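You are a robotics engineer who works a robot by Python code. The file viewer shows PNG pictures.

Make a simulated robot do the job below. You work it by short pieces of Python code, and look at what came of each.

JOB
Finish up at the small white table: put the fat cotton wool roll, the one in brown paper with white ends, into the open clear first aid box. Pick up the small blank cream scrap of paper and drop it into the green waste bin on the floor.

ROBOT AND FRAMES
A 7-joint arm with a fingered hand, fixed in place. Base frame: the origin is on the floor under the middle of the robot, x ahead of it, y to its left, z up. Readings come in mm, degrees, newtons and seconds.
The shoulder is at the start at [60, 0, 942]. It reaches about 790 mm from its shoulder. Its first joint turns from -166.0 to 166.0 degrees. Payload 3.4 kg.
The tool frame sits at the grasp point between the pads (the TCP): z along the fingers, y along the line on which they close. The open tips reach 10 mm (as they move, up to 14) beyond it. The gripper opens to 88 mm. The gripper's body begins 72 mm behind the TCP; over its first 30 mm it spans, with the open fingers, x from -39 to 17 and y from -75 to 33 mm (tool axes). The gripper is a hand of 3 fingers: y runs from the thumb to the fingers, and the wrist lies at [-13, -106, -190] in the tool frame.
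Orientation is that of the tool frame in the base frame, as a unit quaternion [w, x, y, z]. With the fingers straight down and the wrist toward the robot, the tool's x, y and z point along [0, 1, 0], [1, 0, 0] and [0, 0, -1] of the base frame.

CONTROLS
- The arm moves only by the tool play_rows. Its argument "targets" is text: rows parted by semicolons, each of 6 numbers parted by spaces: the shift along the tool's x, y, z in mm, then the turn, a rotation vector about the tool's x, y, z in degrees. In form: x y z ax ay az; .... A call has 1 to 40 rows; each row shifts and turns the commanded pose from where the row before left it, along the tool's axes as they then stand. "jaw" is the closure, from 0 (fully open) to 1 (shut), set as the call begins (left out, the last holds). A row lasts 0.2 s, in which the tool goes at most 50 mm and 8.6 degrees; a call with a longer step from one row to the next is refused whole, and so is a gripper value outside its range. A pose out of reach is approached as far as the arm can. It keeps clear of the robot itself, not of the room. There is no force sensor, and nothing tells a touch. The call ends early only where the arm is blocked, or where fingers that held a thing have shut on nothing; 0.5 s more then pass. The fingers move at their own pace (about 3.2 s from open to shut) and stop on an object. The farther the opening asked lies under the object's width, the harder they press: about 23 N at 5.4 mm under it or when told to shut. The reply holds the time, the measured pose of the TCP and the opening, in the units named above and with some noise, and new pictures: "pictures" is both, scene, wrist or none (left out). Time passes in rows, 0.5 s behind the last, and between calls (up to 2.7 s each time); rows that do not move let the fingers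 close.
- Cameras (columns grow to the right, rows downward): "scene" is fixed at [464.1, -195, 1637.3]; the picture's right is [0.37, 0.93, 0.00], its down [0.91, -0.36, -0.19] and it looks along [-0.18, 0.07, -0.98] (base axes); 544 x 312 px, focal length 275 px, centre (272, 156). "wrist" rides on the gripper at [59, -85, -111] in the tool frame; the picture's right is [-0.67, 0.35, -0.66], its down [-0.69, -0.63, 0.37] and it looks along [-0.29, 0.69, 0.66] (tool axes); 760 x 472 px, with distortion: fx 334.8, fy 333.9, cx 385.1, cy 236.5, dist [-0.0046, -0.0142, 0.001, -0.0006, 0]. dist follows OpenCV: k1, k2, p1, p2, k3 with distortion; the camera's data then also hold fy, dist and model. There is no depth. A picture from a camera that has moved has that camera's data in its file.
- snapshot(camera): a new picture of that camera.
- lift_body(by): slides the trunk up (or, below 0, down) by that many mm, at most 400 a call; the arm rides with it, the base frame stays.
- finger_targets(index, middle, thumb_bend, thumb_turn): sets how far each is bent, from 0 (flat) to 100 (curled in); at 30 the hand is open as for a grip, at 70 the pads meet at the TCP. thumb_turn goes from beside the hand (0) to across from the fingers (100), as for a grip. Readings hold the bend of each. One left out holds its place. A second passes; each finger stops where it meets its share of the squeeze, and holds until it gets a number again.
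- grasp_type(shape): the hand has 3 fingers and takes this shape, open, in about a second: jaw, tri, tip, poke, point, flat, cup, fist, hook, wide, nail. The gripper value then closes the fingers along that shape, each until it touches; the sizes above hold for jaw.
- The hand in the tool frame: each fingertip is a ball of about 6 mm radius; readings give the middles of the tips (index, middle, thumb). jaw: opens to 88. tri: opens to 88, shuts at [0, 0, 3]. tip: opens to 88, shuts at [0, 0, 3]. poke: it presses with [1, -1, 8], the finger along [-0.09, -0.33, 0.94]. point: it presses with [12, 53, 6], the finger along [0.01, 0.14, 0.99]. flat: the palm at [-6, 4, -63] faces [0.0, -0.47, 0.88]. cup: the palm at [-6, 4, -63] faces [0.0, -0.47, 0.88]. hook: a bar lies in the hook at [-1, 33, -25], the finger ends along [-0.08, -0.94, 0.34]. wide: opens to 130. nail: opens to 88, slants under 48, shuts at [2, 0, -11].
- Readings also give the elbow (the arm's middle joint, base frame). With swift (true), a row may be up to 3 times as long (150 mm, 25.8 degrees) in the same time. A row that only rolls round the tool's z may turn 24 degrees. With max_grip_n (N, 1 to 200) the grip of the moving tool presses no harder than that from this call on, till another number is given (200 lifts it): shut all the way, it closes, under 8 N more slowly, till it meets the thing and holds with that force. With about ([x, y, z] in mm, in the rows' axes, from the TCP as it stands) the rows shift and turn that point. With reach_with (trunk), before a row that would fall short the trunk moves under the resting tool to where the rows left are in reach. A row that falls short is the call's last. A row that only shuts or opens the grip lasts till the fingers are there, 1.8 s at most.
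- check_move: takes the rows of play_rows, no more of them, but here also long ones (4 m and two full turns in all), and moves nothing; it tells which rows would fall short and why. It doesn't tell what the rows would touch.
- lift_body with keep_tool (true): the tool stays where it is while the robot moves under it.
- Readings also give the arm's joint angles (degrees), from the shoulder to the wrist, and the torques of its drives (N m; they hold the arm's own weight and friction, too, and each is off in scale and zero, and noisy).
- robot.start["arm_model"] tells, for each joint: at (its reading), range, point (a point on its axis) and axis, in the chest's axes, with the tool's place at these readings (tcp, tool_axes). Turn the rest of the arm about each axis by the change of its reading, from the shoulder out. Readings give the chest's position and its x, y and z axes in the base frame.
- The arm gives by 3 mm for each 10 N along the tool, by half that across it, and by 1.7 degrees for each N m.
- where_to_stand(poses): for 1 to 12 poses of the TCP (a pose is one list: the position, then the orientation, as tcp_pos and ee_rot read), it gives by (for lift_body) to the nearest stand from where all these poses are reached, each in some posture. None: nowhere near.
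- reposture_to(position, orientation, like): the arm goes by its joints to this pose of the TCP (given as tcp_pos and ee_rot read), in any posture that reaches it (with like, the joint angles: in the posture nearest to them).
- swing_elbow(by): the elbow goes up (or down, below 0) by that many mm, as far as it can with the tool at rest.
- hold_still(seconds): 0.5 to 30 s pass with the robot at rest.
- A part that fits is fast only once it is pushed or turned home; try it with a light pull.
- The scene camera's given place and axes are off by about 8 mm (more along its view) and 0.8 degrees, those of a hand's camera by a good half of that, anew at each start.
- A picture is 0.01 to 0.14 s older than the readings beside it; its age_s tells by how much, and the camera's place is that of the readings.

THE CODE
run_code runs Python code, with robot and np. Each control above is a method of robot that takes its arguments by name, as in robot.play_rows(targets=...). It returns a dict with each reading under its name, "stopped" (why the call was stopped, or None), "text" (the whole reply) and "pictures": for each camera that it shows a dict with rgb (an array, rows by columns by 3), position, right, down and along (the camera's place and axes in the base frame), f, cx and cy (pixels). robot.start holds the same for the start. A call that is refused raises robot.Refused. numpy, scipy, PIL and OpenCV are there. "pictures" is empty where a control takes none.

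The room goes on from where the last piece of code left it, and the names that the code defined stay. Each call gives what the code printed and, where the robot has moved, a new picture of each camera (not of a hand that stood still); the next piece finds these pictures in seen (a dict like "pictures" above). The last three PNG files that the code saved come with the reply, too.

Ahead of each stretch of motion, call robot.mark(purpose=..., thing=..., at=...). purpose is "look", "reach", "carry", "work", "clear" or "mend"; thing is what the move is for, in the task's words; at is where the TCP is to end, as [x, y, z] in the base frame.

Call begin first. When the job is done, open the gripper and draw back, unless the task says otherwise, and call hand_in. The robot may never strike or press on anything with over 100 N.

Request:
begin()

```text
The code runs in /workdir/runs/start0.
t: 0.0
tcp_pos: [429.4, -121.9, 978.1]
ee_rot: [0.001, 0.706, 0.708, 0.0]
opening: 87.6
shape: jaw
bend: [30.0, 30.0, 30.0, 97.0]
fingertips: [[5.1, 48.9, 1.9], [-9.5, 50.4, 2.5], [0.2, -49.5, 1.1]]
joint angles: [24.2, -10.5, -2.5, 113.5, 21.8, 45.2, -37.8]
joint torques: [-0.05, -4.85, 0.32, -5.6, 0.25, -0.35, -0.01]
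elbow: [46.2, 3.3, 1204.1]
trunk travel left (down, up): [-415.0, 175.0]
chest position: [-1.1, 0.1, 942.0]
chest axes: [[1.0, 0.0, 0.0006], [0.0, 1.0, -0.0004], [-0.0006, 0.0004, 1.0]]
at 0 s; pictures: scene, wrist
```

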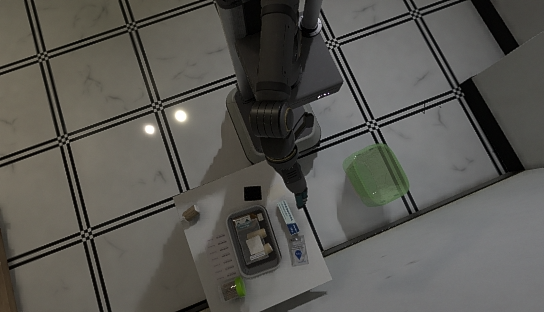

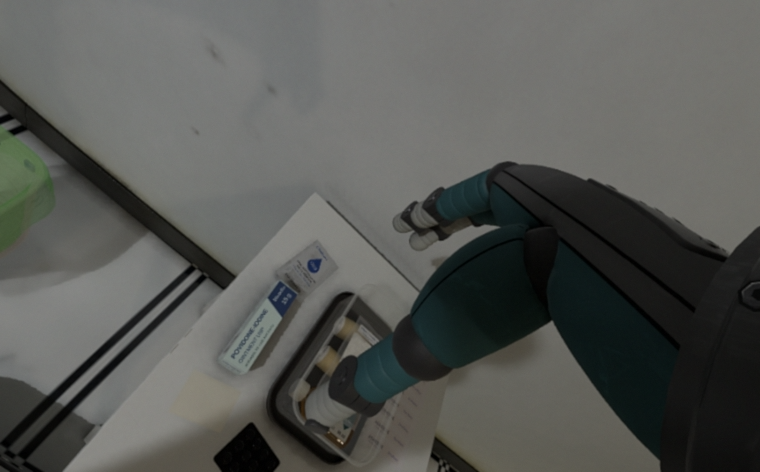

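```python
from PIL import Image
import cv2
print(robot.start.keys())
print(robot.start['arm_model'])
P=robot.start['pictures']
for k in P:
    print(k,{a:b for a,b in P[k].items() if a!='rgb'})
def crop(rgb,box,s,name,gain=1.0):
    im=Image.fromarray(np.clip(rgb.astype(float)*gain,0,255).astype(np.uint8)).crop(box)
    im=im.resize((im.width*s,im.height*s),Image.BICUBIC); im.save(name)
crop(P['scene']['rgb'],(160,150,350,312),6,'a.png',1.6)
crop(P['wrist']['rgb'],(120,180,480,472),3,'b.png',1.6)
```

```text
dict_keys(['stopped', 'text', 't', 'tcp_pos', 'ee_rot', 'opening', 'shape', 'bend', 'fingertips', 'joint angles', 'joint torques', 'elbow', 'trunk travel left (down, up)', 'chest position', 'chest axes', 'pictures', 'arm_model'])
{'at': [24.19, -10.45, -2.46, 113.46, 21.78, 45.2, -37.8], 'range': [[-164.0, 164.0], [-84.0, 118.0], [-147.0, 147.0], [2.0, 147.0], [-164.0, 164.0], [-115.0, 115.0], [-172.0, 172.0]], 'point': [[60.5, -0.3, -153.2], [60.5, -0.4, 0.3], [47.7, 5.4, 77.2], [47.7, 3.8, 262.6], [141.2, -43.1, 273.5], [325.3, -135.0, 225.8], [367.4, -135.0, 169.9]], 'axis': [[-0.0006, 0.0004, -1.0], [0.4098, 0.9122, 0.0001], [-0.1649, 0.074, 0.9835], [0.4479, 0.894, 0.0079], [0.8717, -0.4348, -0.2259], [0.4896, 0.7901, 0.3688], [0.6013, 0.0003, -0.799]], 'slides': [False, False, False, False, False, False, False], 'tcp': [431.1, -122.2, 35.9], 'tool_axes': [[0.0, 1.0, 0.0003], [1.0, 0.0, -0.0006], [-0.0006, 0.0003, -1.0]]}
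scene {'position': array([ 464.1, -195. , 1637.3]), 'right': array([0.368 , 0.9298, 0.    ]), 'down': array([ 0.9131, -0.3614, -0.1889]), 'along': array([-0.1757,  0.0695, -0.982 ]), 'f': 275.2, 'cx': 272.0, 'cy': 156.0, 'age_s': 0.034}
wrist {'position': array([ 343.8,  -62.7, 1089.3]), 'right': array([ 0.3477, -0.6716,  0.6543]), 'down': array([-0.6291, -0.6845, -0.3683]), 'along': array([ 0.6952, -0.2836, -0.6605]), 'f': 334.8, 'cx': 385.1, 'cy': 236.5, 'fy': 333.9, 'dist': array([-0.0046, -0.0142,  0.001 , -0.0006,  0.    ]), 'model': 'radial', 'age_s': 0.025}
at 0 s; pictures: a.png, b.png
```

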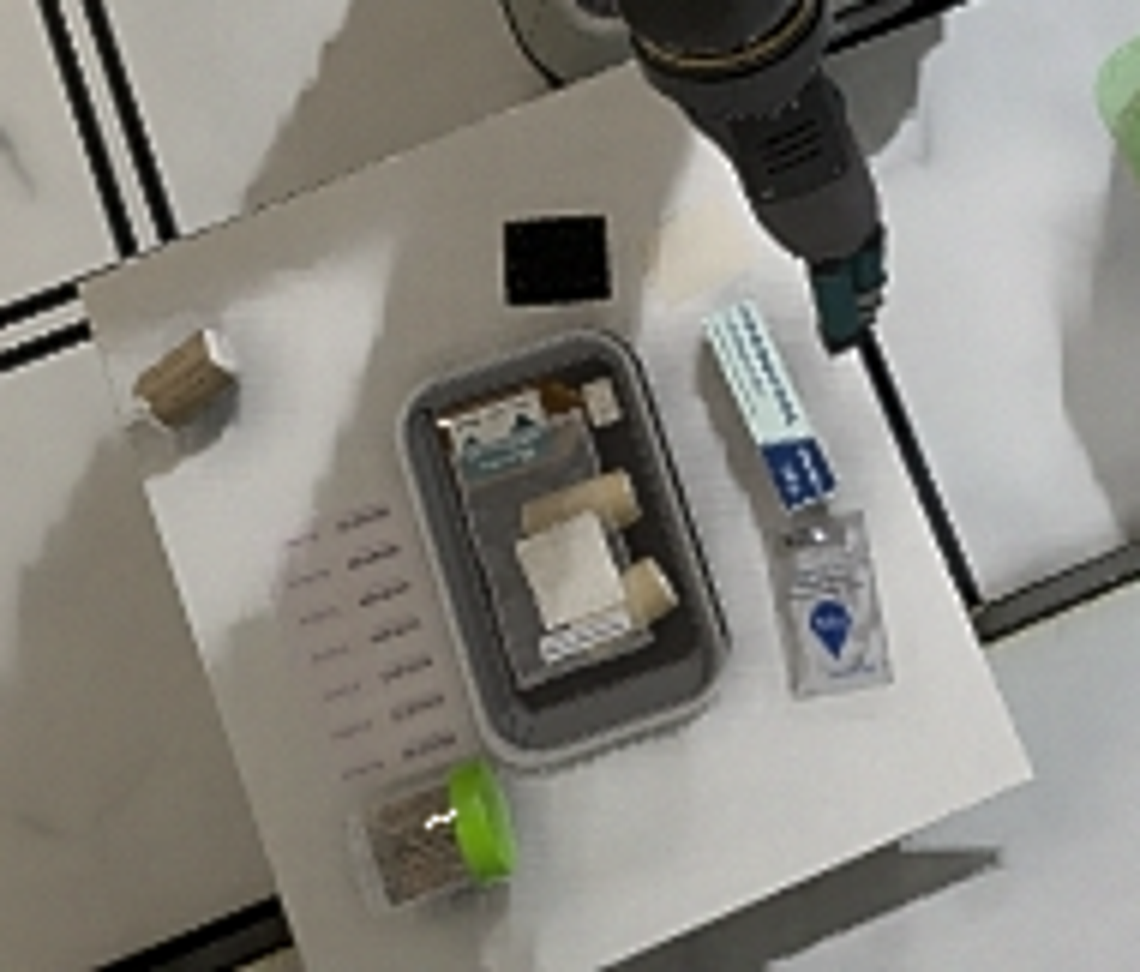

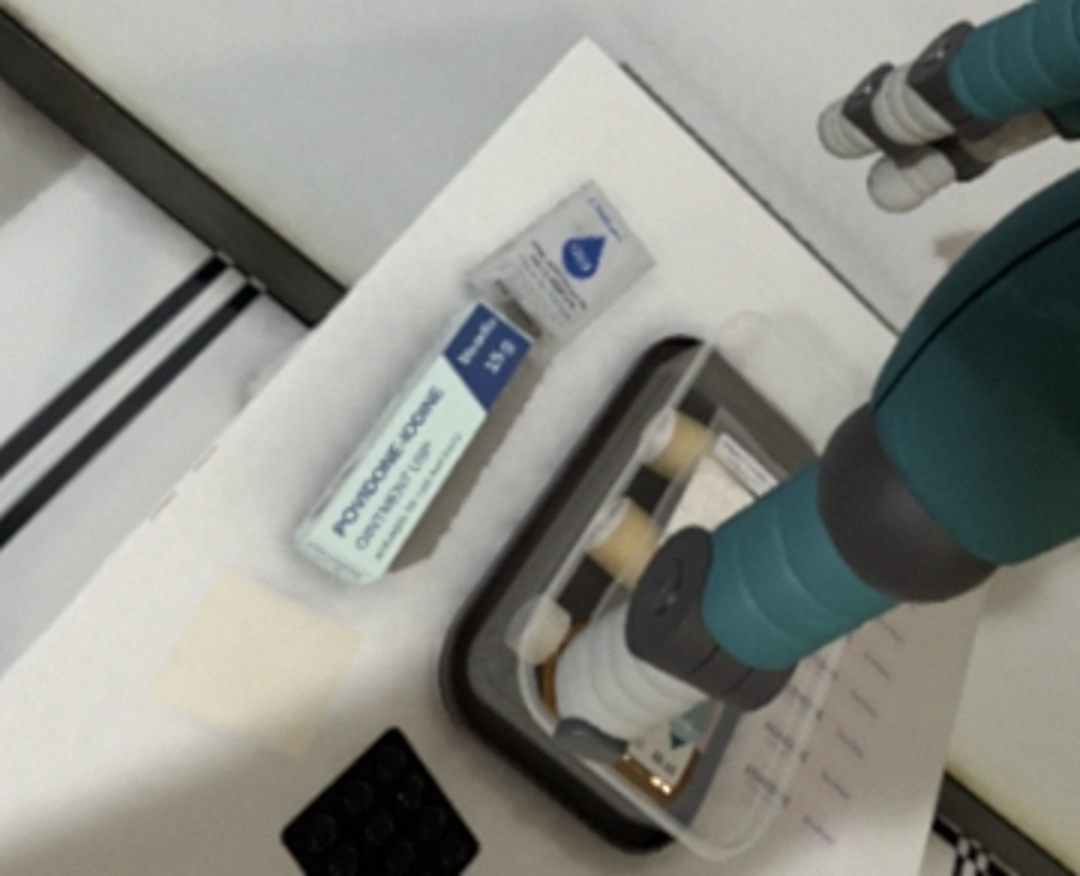

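```python
from scipy.spatial.transform import Rotation as Rot
def ray(c,u,v):
    if 'dist' in c and c['dist'] is not None:
        K=np.array([[c['f'],0,c['cx']],[0,c.get('fy',c['f']),c['cy']],[0,0,1]])
        x,y=cv2.undistortPoints(np.array([[[u,v]]],float),K,np.array(c['dist']))[0,0]
    else:
        x,y=(u-c['cx'])/c['f'],(v-c['cy'])/c['f']
    d=np.array(c['right'])*x+np.array(c['down'])*y+np.array(c['along'])
    return np.array(c['position'],float),d/np.linalg.norm(d)
def onz(c,u,v,z):
    o,d=ray(c,u,v); return o+d*(z-o[2])/d[2]
def proj(c,p):
    p=np.atleast_2d(np.array(p,float))-c['position']
    q=np.stack([p@c['right'],p@c['down'],p@c['along']],1)
    K=np.array([[c['f'],0,c['cx']],[0,c.get('fy',c['f']),c['cy']],[0,0,1]])
    d=np.array(c['dist']) if c.get('dist') is not None else np.zeros(5)
    return cv2.projectPoints(q,np.zeros(3),np.zeros(3),K,d)[0][:,0]
def tri(*obs):
    A=np.zeros((3,3));b=np.zeros(3);R=[]
    for c,u,v in obs:
        o,d=ray(c,u,v);M=np.eye(3)-np.outer(d,d);A+=M;b+=M@o;R.append((o,M))
    p=np.linalg.solve(A,b)
    return p.round(1),[round(float(np.linalg.norm(M@(p-o))),1) for o,M in R]
def avg(cam,n=8):
    L=[robot.snapshot(camera=cam)['pictures'][cam] for i in range(n)]
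    c=dict(L[-1]); c['rgb']=np.mean([l['rgb'].astype(float) for l in L],0)
    for k in ['position','right','down','along']: c[k]=np.mean([l[k] for l in L],0)
    return c
S0=avg('scene',12);W0=avg('wrist',8)
def crop(rgb,box,s,name,gain=1.0,gamma=1.0):
    a=np.array(rgb,float)[box[1]:box[3],box[0]:box[2]]
    a=cv2.resize(a,None,fx=s,fy=s,interpolation=cv2.INTER_CUBIC)
    a=255*np.clip(a*gain/255,0,1)**gamma
    Image.fromarray(a.astype(np.uint8)).save(name)
s=lambda x,y:(S0,160+(x+.5)/6-.5,150+(y+.5)/6-.5)
w=lambda x,y:(W0,120+(x+.5)/3-.5,180+(y+.5)/3-.5)
print('corner',tri(s(1031,776),w(586,37)))
print('drop',tri(s(830,630),w(582,257)))
print('sachet',tri(s(891,683),w(591,180)),tri(s(795,697),w(654,262)))
print('black',tri(s(611,299),w(394,727)),tri(s(607,213),w(280,836)),tri(s(506,306),w(481,846)))
print('oint',tri(s(835,492),w(479,303)),tri(s(787,509),w(533,340)))
print(robot.snapshot(camera='scene')['t'])
crop(S0['rgb'],(170,170,320,312),7,'a.png',1.6)
crop(W0['rgb'],(150,260,430,472),4,'b.png',1.7)
crop(S0['rgb'],(320,120,440,230),8,'c.png',1.6)
```

```text
corner (array([750.8, -93.7, 657.5]), [1.3, 1.3])
drop (array([ 638.8, -168. ,  655.2]), [1.4, 1.4])
sachet (array([ 677.2, -146.8,  658.1]), [1.7, 1.7]) (array([ 663.5, -200.3,  661. ]), [1.1, 1.1])
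black (array([ 421.3, -216.5,  653.6]), [2.1, 2.1]) (array([ 374.2, -200.4,  657.8]), [2.5, 2.5]) (array([ 403.5, -275.2,  650.1]), [3.5, 3.5])
oint (array([ 567.8, -137. ,  678.8]), [2.0, 2.0]) (array([ 566. , -165.3,  687.3]), [2.7, 2.7])
Traceback (most recent call last):
  File "code2", line 43, in <module>
    print(robot.snapshot(camera='scene')['t'])
          ~~~~~~~~~~~~~~~~~~~~~~~~~~~~~~^^^^^
KeyError: 't'
at 0 s; pictures: none, as the robot has not moved
```

```python
crop(S0['rgb'],(170,170,320,312),7,'a.png',1.6)
crop(W0['rgb'],(150,260,430,472),4,'b.png',1.7)
crop(S0['rgb'],(320,120,440,230),8,'c.png',1.6)
```

```text
at 0 s; pictures: a.png, b.png, c.png
```

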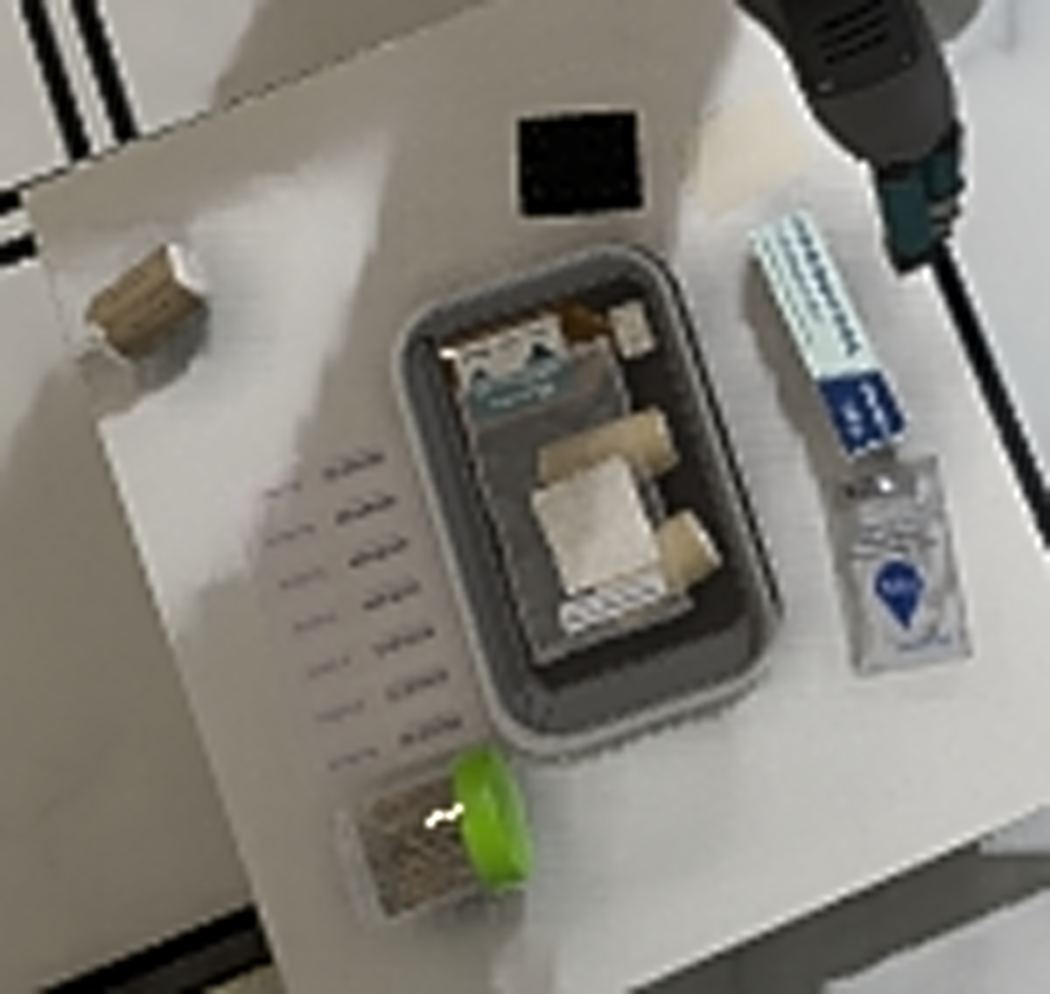

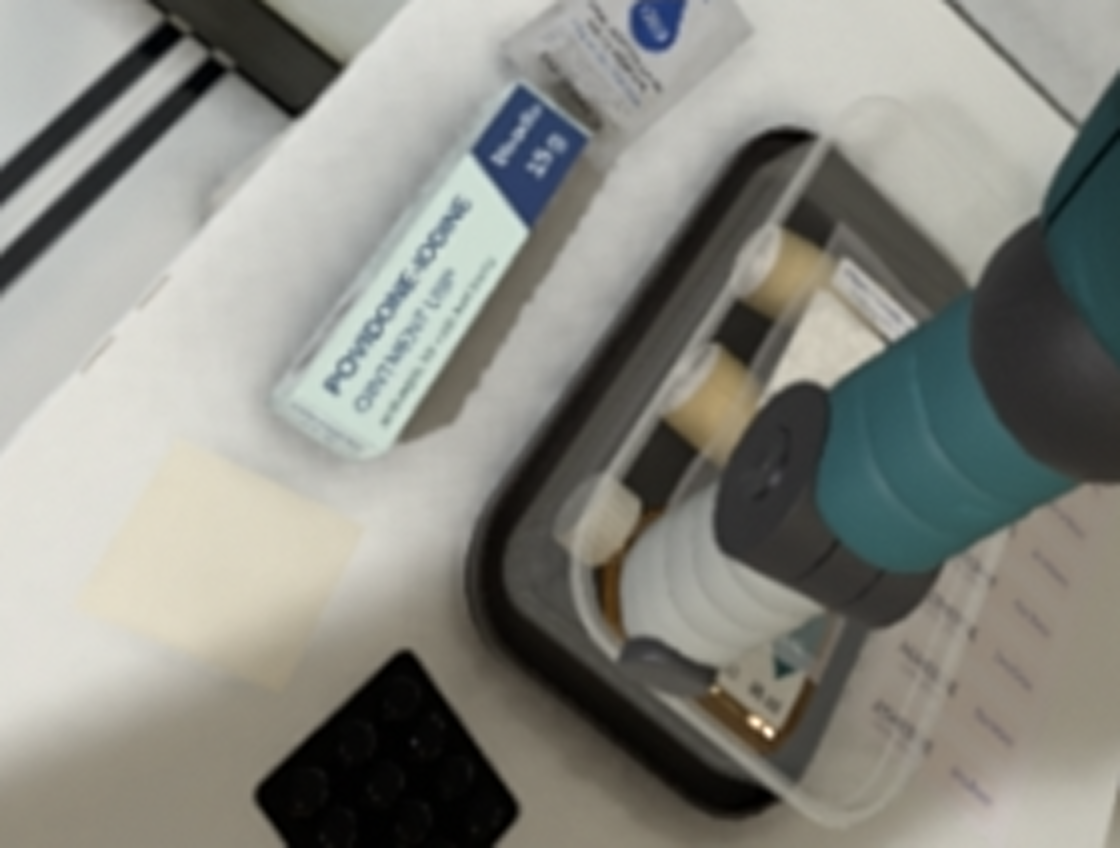

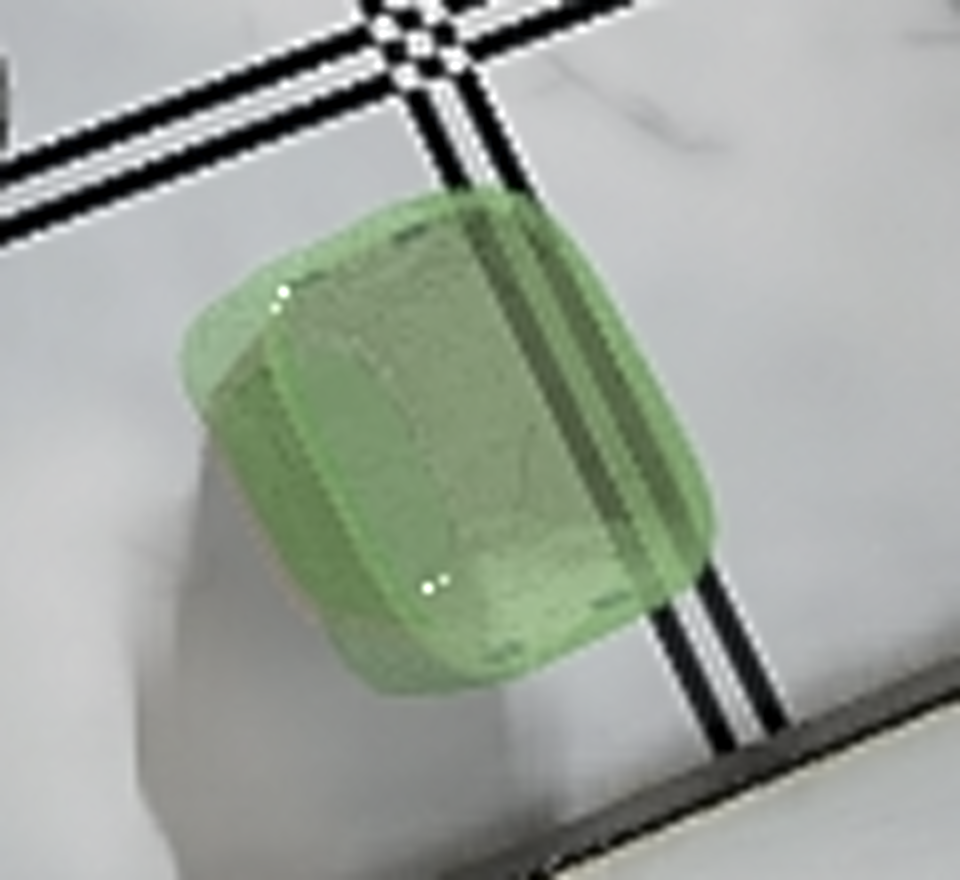

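```python
s=lambda x,y:(S0,170+(x+.5)/7-.5,170+(y+.5)/7-.5)
w=lambda x,y:(W0,150+(x+.5)/4-.5,260+(y+.5)/4-.5)
b=lambda x,y:(S0,320+(x+.5)/8-.5,120+(y+.5)/8-.5)
np.set_printoptions(precision=1,suppress=True)
print('paper w',[onz(*w(*p),655) for p in [(177,440),(366,526),(281,692),(76,603)]])
print('paper s',[onz(*s(*p),655) for p in [(812,172),(712,218),(675,135),(770,95)]])
print('roll',[onz(*s(*p),680) for p in [(170,242),(210,295),(125,365),(80,315)]])
print('table',[onz(*s(*p),655) for p in [(22,193),(490,0),(100,425),(280,990),(945,275),(1045,535)]])
print('table w',[onz(*w(*p),655) for p in [(0,455),(410,0)]])
for z in (655,720,740): print('box',z,[onz(*s(*p),z) for p in [(510,275),(720,430),(650,725),(440,545)]])
for z in (720,740,760): print('box w',z,[onz(*w(*p),z) for p in [(720,745),(700,345),(1000,190),(950,650)]])
for z in (200,250,300,350): print('bin',z,[onz(*b(*p),z) for p in [(385,215),(640,345),(590,640),(330,500)]])
print('bin base',[onz(*b(*p),0) for p in [(185,350),(360,685)]])
def ortho(c,z,x0,x1,y0,y1,name,sc=2,gain=1.6):
    xs=np.arange(x1,x0,-1/sc);ys=np.arange(y1,y0,-1/sc)
    X,Y=np.meshgrid(xs,ys,indexing='ij')
    p=np.stack([X.ravel(),Y.ravel(),np.full(X.size,z)],1)
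    q=p-c['position'];d=q@c['along'];x=q@c['right']/d;y=q@c['down']/d
    if c.get('dist') is not None:
        k1,k2,p1,p2,k3=c['dist'];r2=x*x+y*y;bad=(r2>2.5)|(d<0);f=1+k1*r2+k2*r2*r2
        x,y=x*f+2*p1*x*y+p2*(r2+2*x*x),y*f+p1*(r2+2*y*y)+2*p2*x*y;x[bad]=99
    u=(x*c['f']+c['cx']).reshape(X.shape).astype(np.float32);v=(y*c.get('fy',c['f'])+c['cy']).reshape(X.shape).astype(np.float32)
    a=np.clip(cv2.remap(np.array(c['rgb'],np.float32),u,v,cv2.INTER_CUBIC)*gain,0,255).astype(np.uint8).copy()
    st=50 if sc<=3 else 20
    for gx in range(int(np.ceil(x0/st))*st,x1,st):
        r=int((x1-gx)*sc);cv2.putText(a,str(gx),(2,r),0,.45,(255,0,0),1)
        for gy in range(int(np.ceil(y0/st))*st,y1,st):
            cc=int((y1-gy)*sc);cv2.drawMarker(a,(cc,r),(255,0,0),0,5,1);cv2.putText(a,str(gy),(cc-18,12),0,.45,(255,0,0),1)
    if name: Image.fromarray(a).save(name)
    return a
ortho(S0,655,280,800,-570,-50,'a.png');ortho(W0,655,280,800,-570,-50,'b.png');
crop(W0['rgb'],(0,80,200,300),4,'c.png',1.7)
```

```text
paper w [array([ 433.5, -126. ,  655. ]), array([ 442.7, -184.3,  655. ]), array([ 398.5, -190.7,  655. ]), array([ 390.9, -132.2,  655. ])]
paper s [array([ 433.9, -131.4,  655. ]), array([ 436.7, -186.9,  655. ]), array([ 391.1, -189.1,  655. ]), array([ 390. , -136.7,  655. ])]
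roll [array([ 350.5, -438.1,  680. ]), array([ 381.8, -428.1,  680. ]), array([ 398.2, -477. ,  680. ]), array([ 367.6, -489.9,  680. ])]
table [array([ 296.9, -506.1,  655. ]), array([ 291.6, -252.4,  655. ]), array([ 419.3, -504.9,  655. ]), array([ 694.3, -506.3,  655. ]), array([505.8, -88.8, 655. ]), array([638.7, -91.8, 655. ])]
table w [array([408.3, -93.4, 655. ]), array([579.6, -92.1, 655. ])]
box 655 [array([ 425.6, -291.3,  655. ]), array([ 534.2, -221.2,  655. ]), array([ 649.2, -302.9,  655. ]), array([ 534.4, -368.2,  655. ])]
box 720 [array([ 428.2, -284.9,  720. ]), array([ 529.5, -219.4,  720. ]), array([ 636.9, -295.7,  720. ]), array([ 529.7, -356.8,  720. ])]
box 740 [array([ 429., -283.,  740.]), array([ 528.1, -218.9,  740. ]), array([ 633.2, -293.5,  740. ]), array([ 528.3, -353.3,  740. ])]
box w 720 [array([ 433.2, -285. ,  720. ]), array([ 518.9, -221.4,  720. ]), array([ 644.1, -300.7,  720. ]), array([ 492.7, -349.4,  720. ])]
box w 740 [array([ 428.3, -273. ,  740. ]), array([ 509.4, -212.8,  740. ]), array([ 627.8, -287.8,  740. ]), array([ 484.6, -333.9,  740. ])]
box w 760 [array([ 423.5, -261. ,  760. ]), array([ 500. , -204.2,  760. ]), array([ 611.6, -274.9,  760. ]), array([ 476.5, -318.4,  760. ])]
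bin 200 [array([347. , 402.3, 200. ]), array([489. , 521.3, 200. ]), array([650.3, 404.6, 200. ]), array([506.6, 287. , 200. ])]
bin 250 [array([351.1, 381.5, 250. ]), array([488.1, 496.4, 250. ]), array([643.8, 383.8, 250. ]), array([505.1, 270.3, 250. ])]
bin 300 [array([355.1, 360.7, 300. ]), array([487.2, 471.5, 300. ]), array([637.3, 362.9, 300. ]), array([503.6, 253.5, 300. ])]
bin 350 [array([359.2, 339.9, 350. ]), array([486.4, 446.6, 350. ]), array([630.8, 342.1, 350. ]), array([502.1, 236.7, 350. ])]
bin base [array([369.7, 300.5,   0. ]), array([643.5, 317. ,   0. ])]
at 0 s; pictures: a.png, b.png, c.png
```

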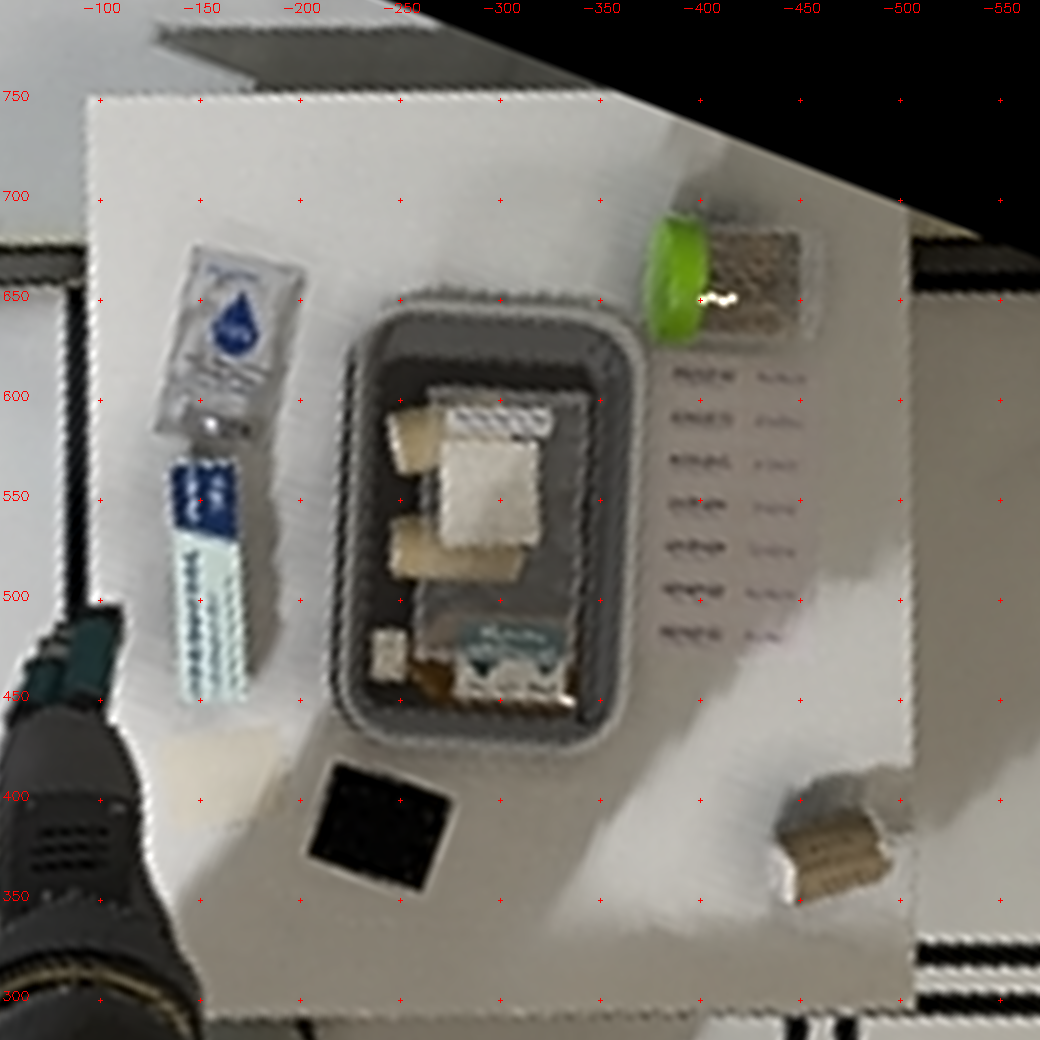

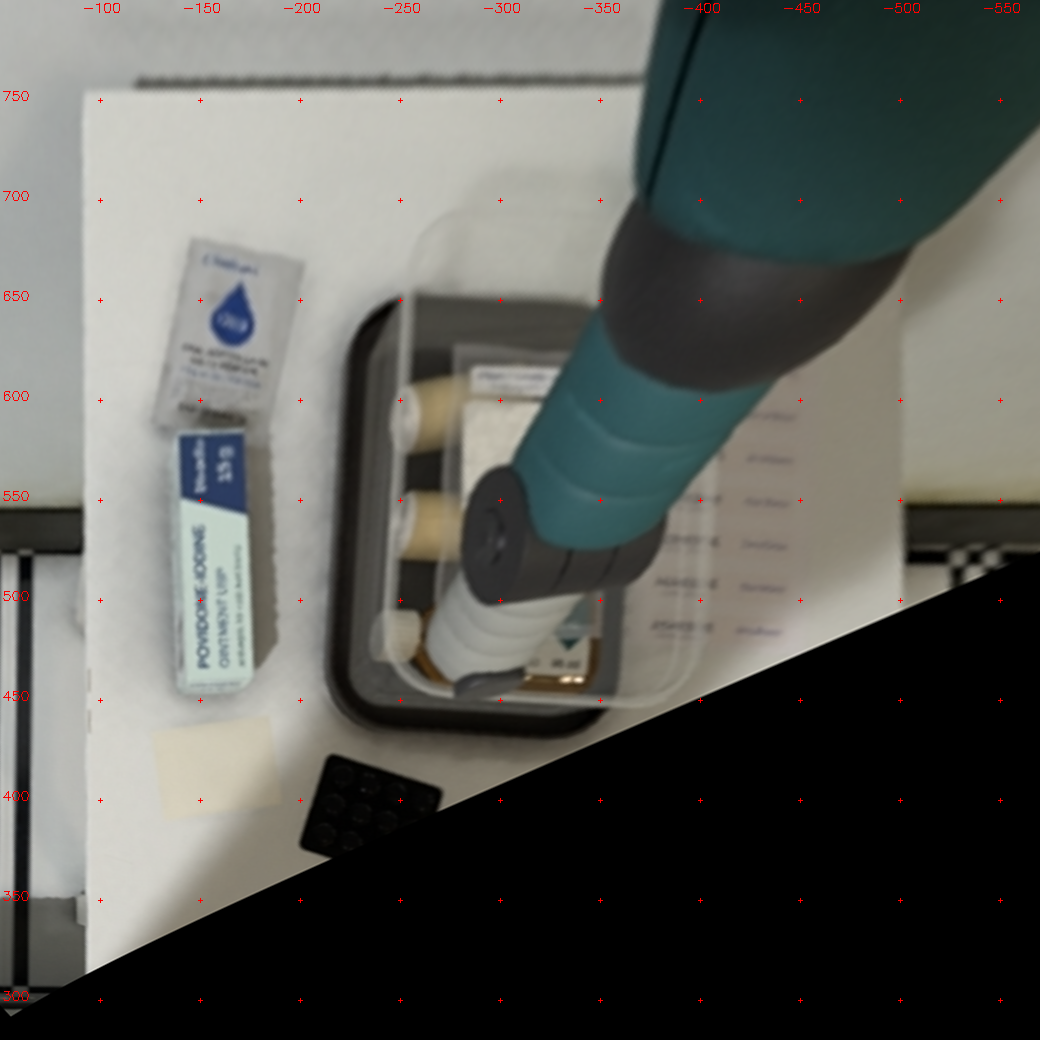

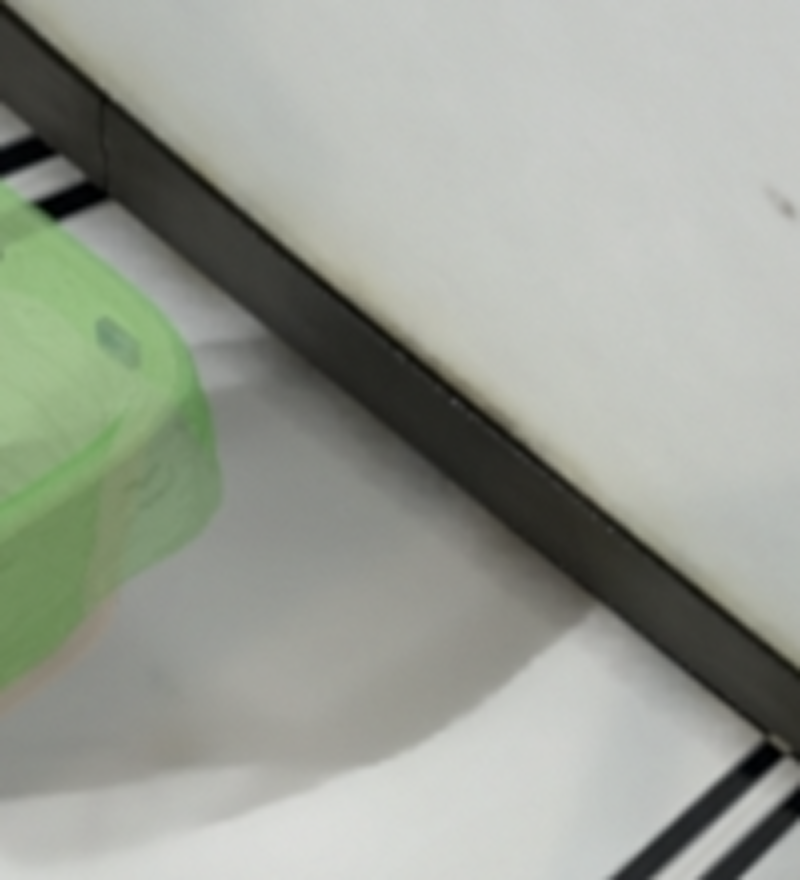

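```python
from scipy.spatial.transform import Slerp
def Rq(q): return Rot.from_quat([q[1],q[2],q[3],q[0]])
def qR(R): q=R.as_quat(); return [float(q[3]),float(q[0]),float(q[1]),float(q[2])]
RD=Rot.from_matrix(np.array([[0,1,0],[1,0,0],[0,0,-1.]]).T)
def down(yaw,pitch=0): # pitch>0: fingers lean forward (away from the wrist)
    return Rot.from_euler('z',yaw,degrees=True)*Rot.from_euler('y',-pitch,degrees=True)*RD
cur=dict(p=np.array(robot.start['tcp_pos'],float),R=Rq(robot.start['ee_rot']))
def plan(wps,v=40,w=7,ease=True,smooth=0):
    P=[cur['p']]+[np.array(a[0],float) for a in wps];Rs=[cur['R']]
    for a in wps: Rs.append(a[1] if a[1] is not None else Rs[-1])
    L=[max(np.linalg.norm(P[i+1]-P[i])/v,np.degrees((Rs[i].inv()*Rs[i+1]).magnitude())/w,1e-4) for i in range(len(wps))]
    T=np.r_[0,np.cumsum(L)];sl=Slerp(T,Rot.concatenate(Rs));P=np.array(P)
    n=int(np.ceil(T[-1]))
    if ease and T[-1]>1.2:
        wt=np.r_[.35,.75,np.ones(max(int(np.ceil(T[-1]-2.2)),0)),.75,.35] if T[-1]>2 else np.array([.6,1,.5])
    else: wt=np.ones(max(n,1))
    ts=np.clip(np.cumsum(wt)/wt.sum()*T[-1],0,T[-1])
    f=lambda t:np.array([np.interp(t,T,P[:,k]) for k in range(3)])
    out=[]
    for t in ts:
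        h=min(smooth,t,T[-1]-t)
        out.append((np.mean([f(t+d) for d in np.linspace(-h,h,9)],0),sl(t)))
    return out
def rows(ps):
    p,R=cur['p'],cur['R'];o=[]
    for p2,R2 in ps:
        o.append(' '.join('%.3f'%x for x in np.r_[R.inv().apply(p2-p),(R.inv()*R2).as_rotvec(degrees=True)]));p,R=p2,R2
    return '; '.join(o)
def show(r):
    for k in ['stopped','t','tcp_pos','ee_rot','opening','bend','fingertips','joint angles','joint torques','elbow','chest position']: print(k,r.get(k))
    print('cmd',cur['p'],'rot err',(Rq(r['ee_rot'])*cur['R'].inv()).as_rotvec(degrees=True))
def play(ps,**kw):
    global last
    r=robot.play_rows(targets=rows(ps),**kw)
    cur['p'],cur['R']=ps[-1]; last=r; show(r); return r
print(robot.where_to_stand(poses=[[374,-459,675]+qR(down(18.5)),[540,-290,715]+qR(down(0)),[415,-160,660]+qR(down(0))]))
print(robot.where_to_stand(poses=[[495,375,400]+qR(down(35))]))
print(robot.where_to_stand(poses=[[495,375,550]+qR(down(35))]))
ps=plan([([385,-400,830],down(15)),([374,-459,755],down(18.5))],smooth=1.5)
print(len(ps),robot.check_move(targets=rows(ps))['text'])
```

```text
{'stopped': None, 'text': 'by: None', 'by': None, 'pictures': {}}
{'stopped': None, 'text': 'by: -300.0', 'by': -300.0, 'pictures': {}}
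{'stopped': None, 'text': 'by: -200.0', 'by': -200.0, 'pictures': {}}
13 every row is in reach
fingertips at the last pose, as now bent (base frame): [[419.0, -438.0, 753.0], [424.0, -451.0, 752.0], [327.0, -474.0, 754.0]]
at 0 s; pictures: scene, wrist
```

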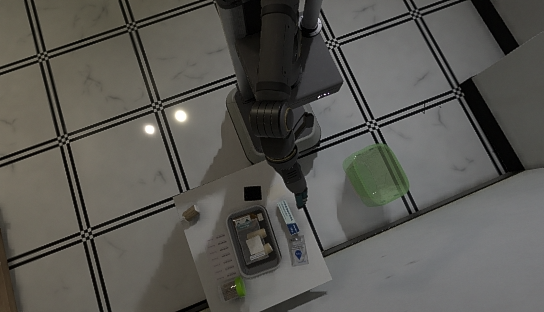

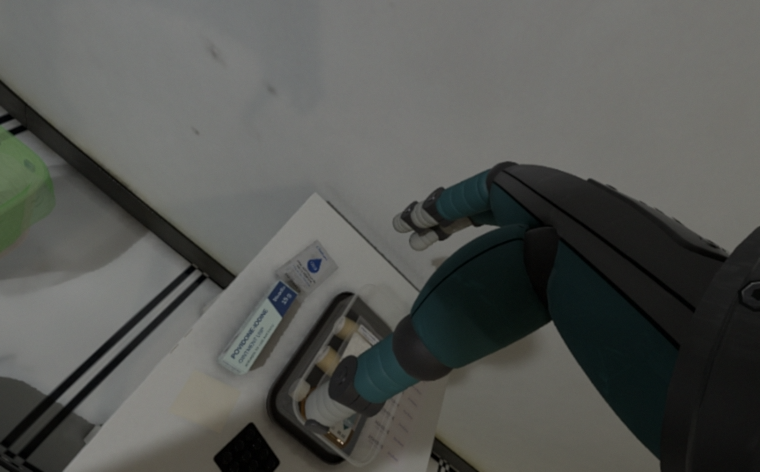

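```python
for p,R in [([374,-459,675],down(18.5)),([540,-290,715],down(0)),([415,-160,660],down(0)),([415,-160,660],down(-80)),([415,-160,660],down(100))]:
    print(p,robot.where_to_stand(poses=[p+qR(R)])['text'])
    print(robot.check_move(targets=rows([(np.array(p,float),R)]))['text'])
print(robot.check_move(targets=rows(ps+[(np.array(p,float),R) for p,R in [([374,-459,672],down(18.5)),([374,-459,790],down(18.5)),([540,-290,790],down(0)),([540,-290,705],down(0)),([540,-290,790],down(0)),([415,-160,790],down(0)),([415,-160,660],down(0))]]))['text'])
```

```text
[374, -459, 675] by: None
every row is in reach
fingertips at the last pose, as now bent (base frame): [[419.0, -438.0, 672.0], [424.0, -451.0, 671.0], [326.0, -474.0, 674.0]]
[540, -290, 715] by: 0.0
every row is in reach
fingertips at the last pose, as now bent (base frame): [[589.0, -285.0, 712.0], [590.0, -299.0, 711.0], [490.0, -290.0, 714.0]]
[415, -160, 660] by: 0.0
every row is in reach
fingertips at the last pose, as now bent (base frame): [[465.0, -155.0, 658.0], [465.0, -169.0, 657.0], [366.0, -159.0, 659.0]]
[415, -160, 660] by: 0.0
every row is in reach
fingertips at the last pose, as now bent (base frame): [[429.0, -207.0, 658.0], [415.0, -210.0, 657.0], [407.0, -110.0, 659.0]]
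[415, -160, 660] by: -100.0
every row is in reach
fingertips at the last pose, as now bent (base frame): [[402.0, -112.0, 658.0], [416.0, -109.0, 657.0], [424.0, -209.0, 659.0]]
every row is in reach
fingertips at the last pose, as now bent (base frame): [[464.0, -155.0, 658.0], [465.0, -169.0, 657.0], [365.0, -159.0, 659.0]]
at 0 s; pictures: scene, wrist
```

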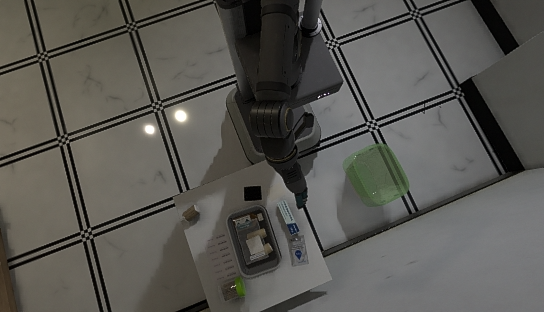

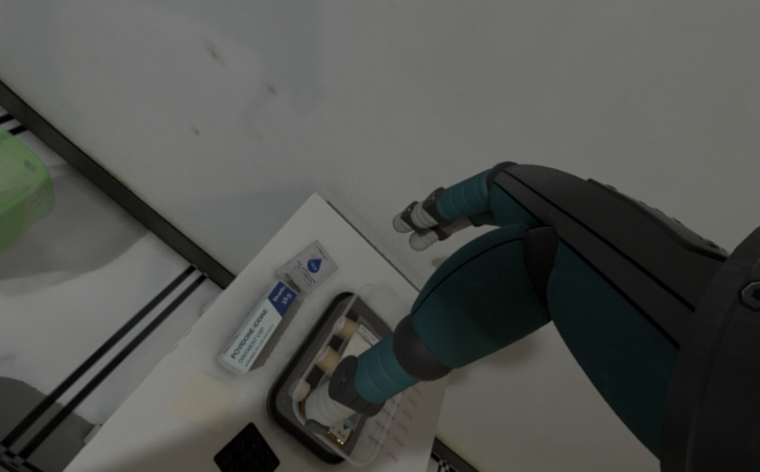

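```python
ps=plan([([385,-400,830],down(15)),([374,-459,750],down(18.5))],smooth=1.5)
robot.mark(purpose='reach',thing='fat cotton wool roll',at=[374,-459,675])
r=play(ps,jaw=0.15)
S1=avg('scene',6);W1=avg('wrist',6)
crop(W1['rgb'],(0,0,760,472),2,'a.png',1.7)
```

```text
stopped None
t 3.1
tcp_pos [371.8, -457.7, 748.7]
ee_rot [-0.001, 0.585, 0.811, 0.001]
opening 73.5
bend [36.0, 36.0, 37.0, 98.0]
fingertips [[5.0, 42.2, 3.1], [-9.2, 42.9, 3.4], [0.2, -43.7, 1.6]]
joint angles [60.1, 64.3, -14.9, 49.2, 53.7, 73.0, -104.0]
joint torques [0.35, -14.3, -0.18, -4.77, 0.52, 0.09, -0.05]
elbow [177.8, -218.6, 1024.1]
chest position [-1.0, 0.0, 941.4]
cmd [ 374. -459.  750.] rot err [ 0.2  0.  -0.1]
at 3 s; pictures: scene, wrist, a.png
```

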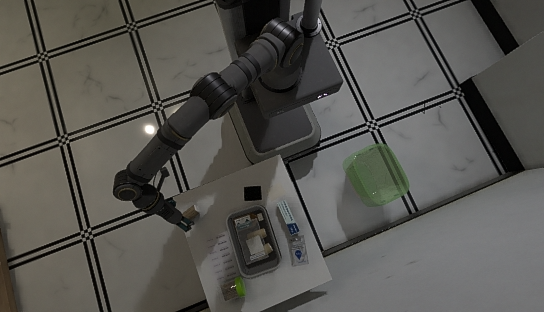

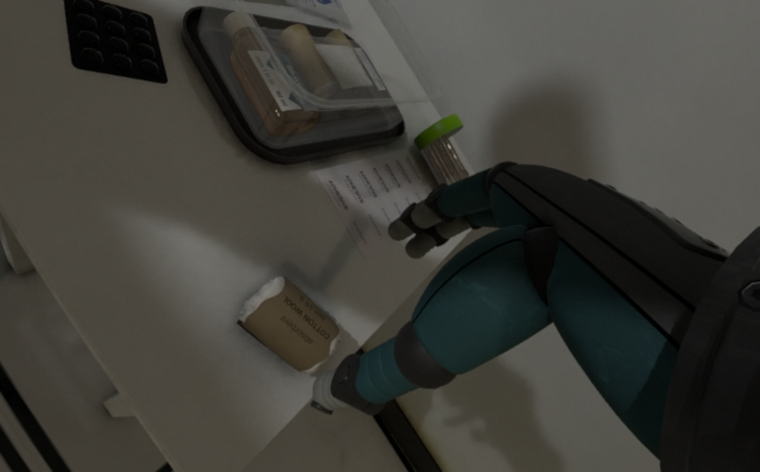

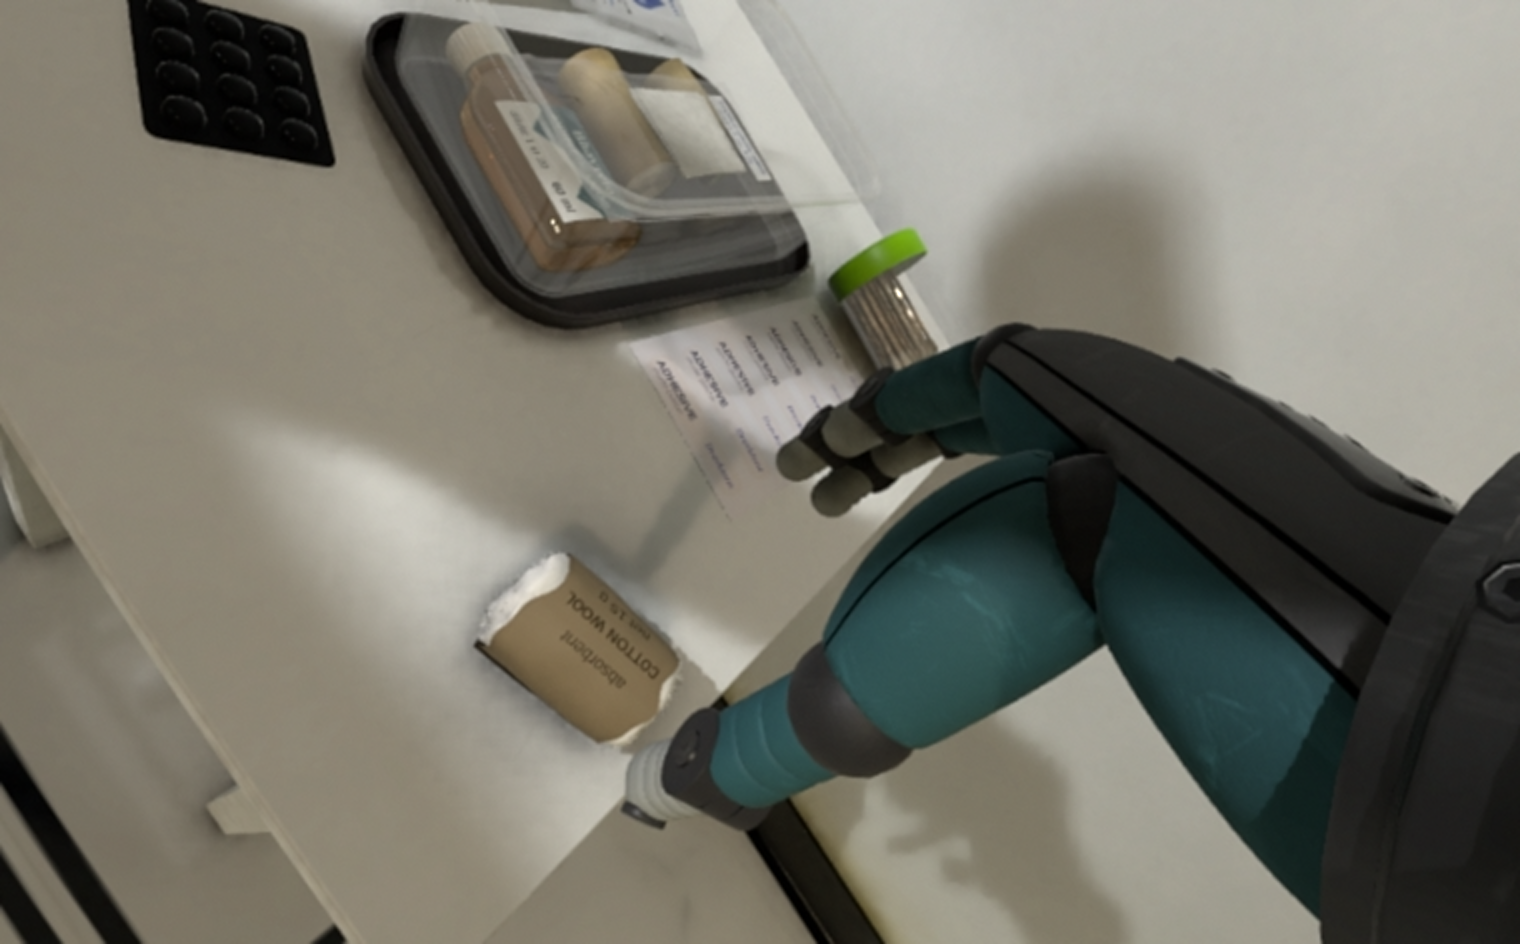

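```python
a=ortho(W1,675,320,430,-520,-400,None,sc=5,gain=2);b_=ortho(S0,675,320,430,-520,-400,None,sc=5)
Image.fromarray(np.hstack([a,b_])).save('a.png')
ortho(W1,656,280,800,-570,-50,'b.png',gain=2)
crop(W1['rgb'],(160,0,470,180),4,'c.png',2)
w1=lambda x,y:(W1,(x+.5)/2-.5,(y+.5)/2-.5)
print(tri(w1(336,167),w(524,810)))
print(W1['position'])
```

```text
(array([ 404.7, -272.5,  652.7]), [1.5, 1.5])
[ 272.5 -429.2  861.2]
at 3 s; pictures: a.png, b.png, c.png
```

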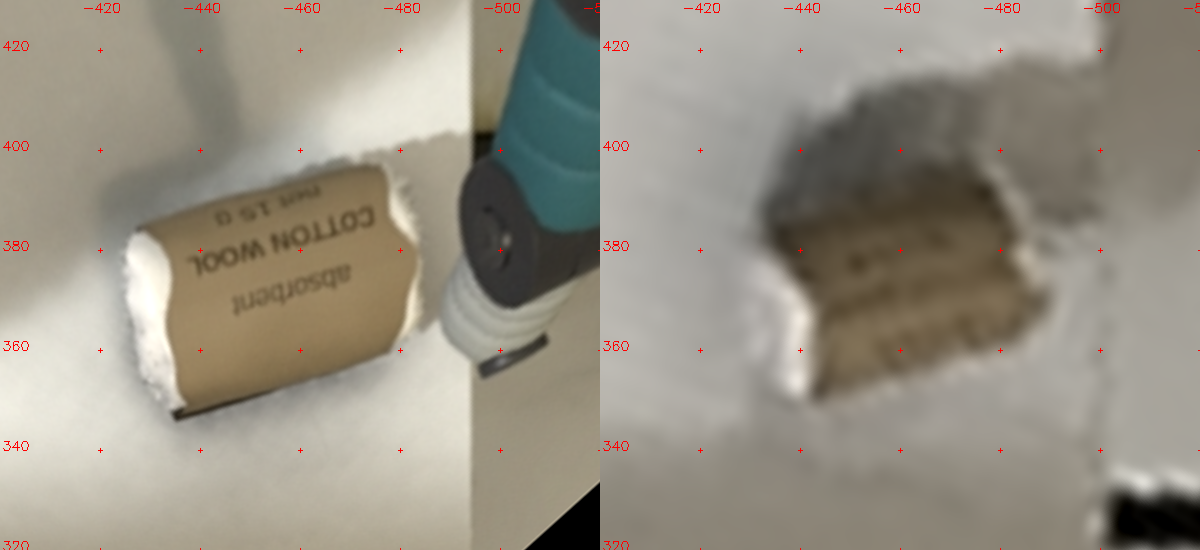

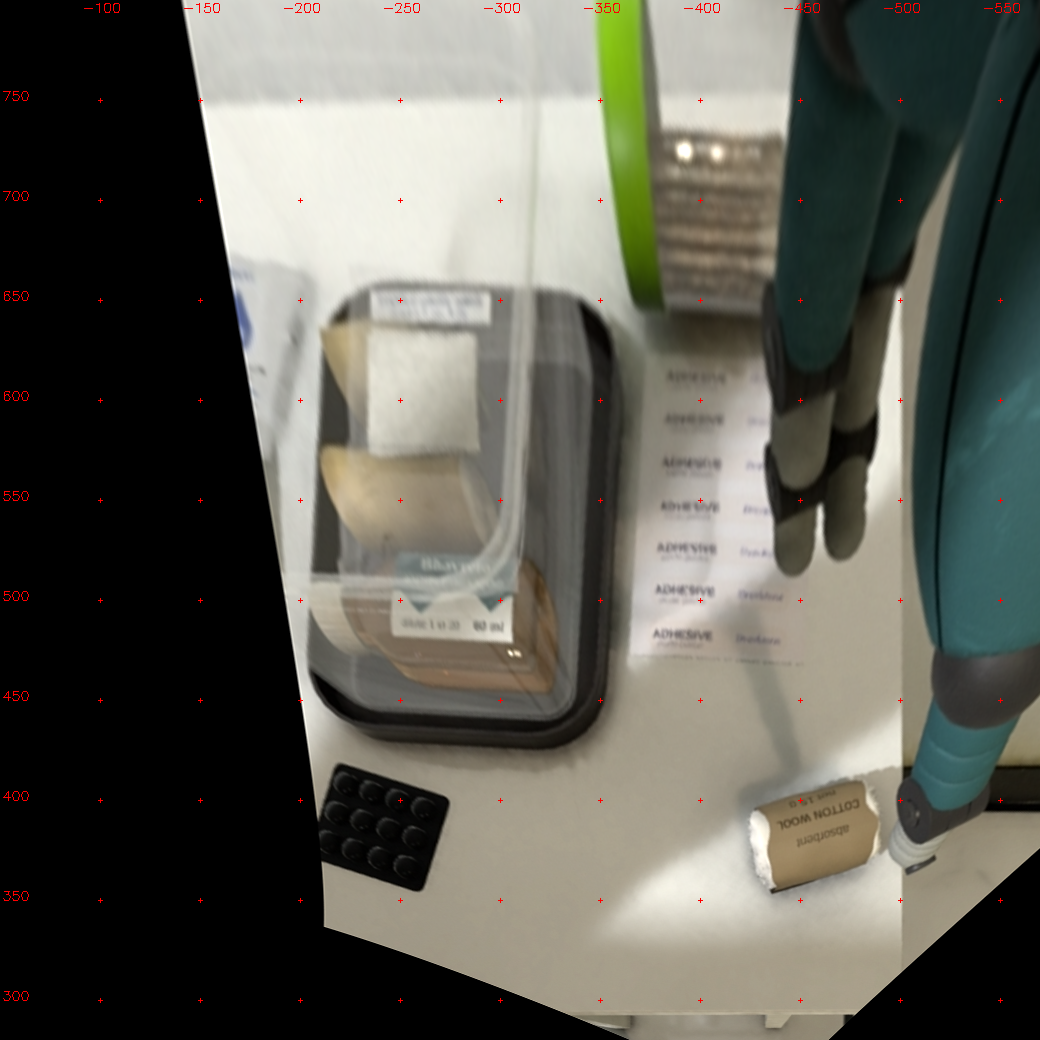

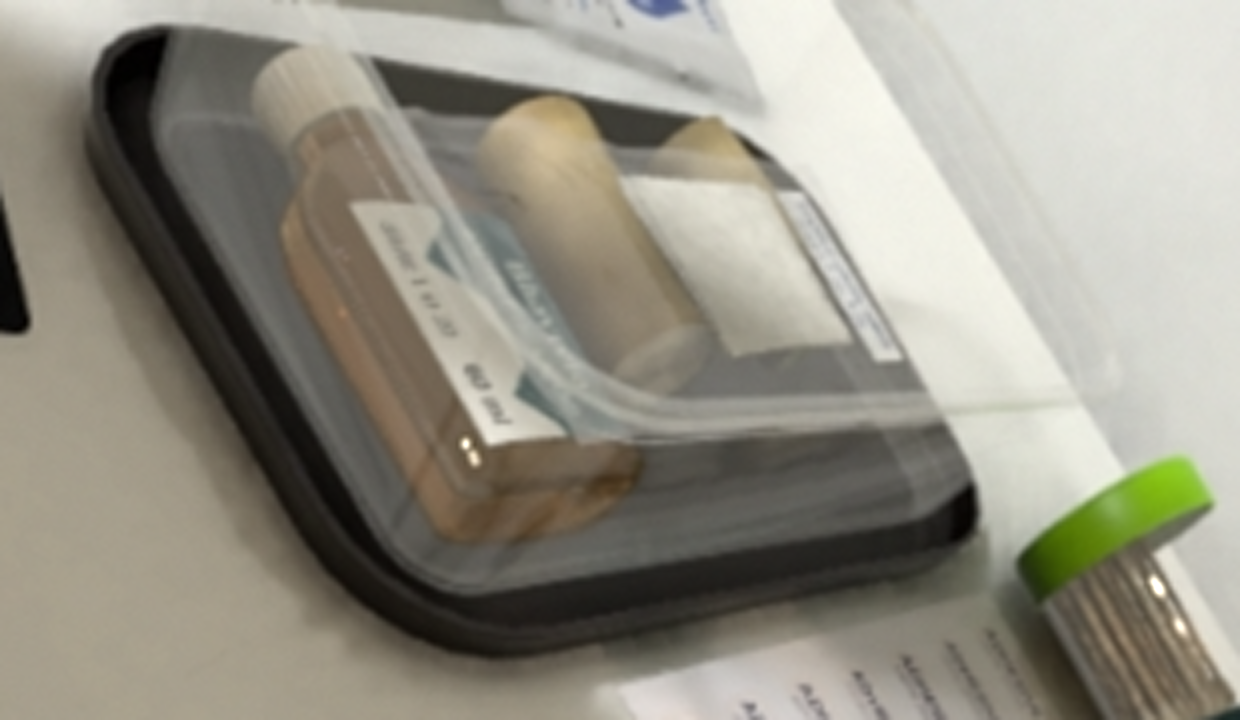

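```python
robot.mark(purpose='reach',thing='fat cotton wool roll',at=[371,-456,674])
r=play(plan([([371,-455.5,674],down(16.5))],v=22))
r=play([(cur['p'],cur['R'])],jaw=1,max_grip_n=9)
```

```text
stopped None
t 5.1
tcp_pos [370.2, -454.9, 672.6]
ee_rot [0.0, 0.599, 0.801, -0.001]
opening 73.5
bend [36.0, 36.0, 37.0, 98.0]
fingertips [[5.0, 42.2, 3.1], [-9.2, 42.9, 3.4], [0.2, -43.7, 1.6]]
joint angles [61.0, 71.0, -12.5, 51.2, 55.5, 64.9, -109.1]
joint torques [-0.13, -15.03, -0.22, -4.58, 0.41, 0.17, -0.02]
elbow [176.0, -226.3, 994.2]
chest position [-1.0, 0.0, 941.4]
cmd [ 371.  -455.5  674. ] rot err [-0.1  0.1 -0.1]
stopped None
t 8.5
tcp_pos [370.1, -454.9, 672.8]
ee_rot [0.0, 0.599, 0.801, -0.001]
opening 0.1
bend [71.0, 71.0, 63.0, 100.0]
fingertips [[5.9, 0.5, 3.0], [-8.9, 2.0, 2.7], [-0.8, -15.5, 3.1]]
joint angles [61.0, 71.0, -12.5, 51.2, 55.5, 64.9, -109.1]
joint torques [0.02, -14.22, -0.2, -4.79, 0.36, 0.18, -0.02]
elbow [176.0, -226.3, 994.2]
chest position [-1.0, 0.0, 941.4]
cmd [ 371.  -455.5  674. ] rot err [-0.1  0.1 -0.1]
at 9 s; pictures: scene, wrist
```

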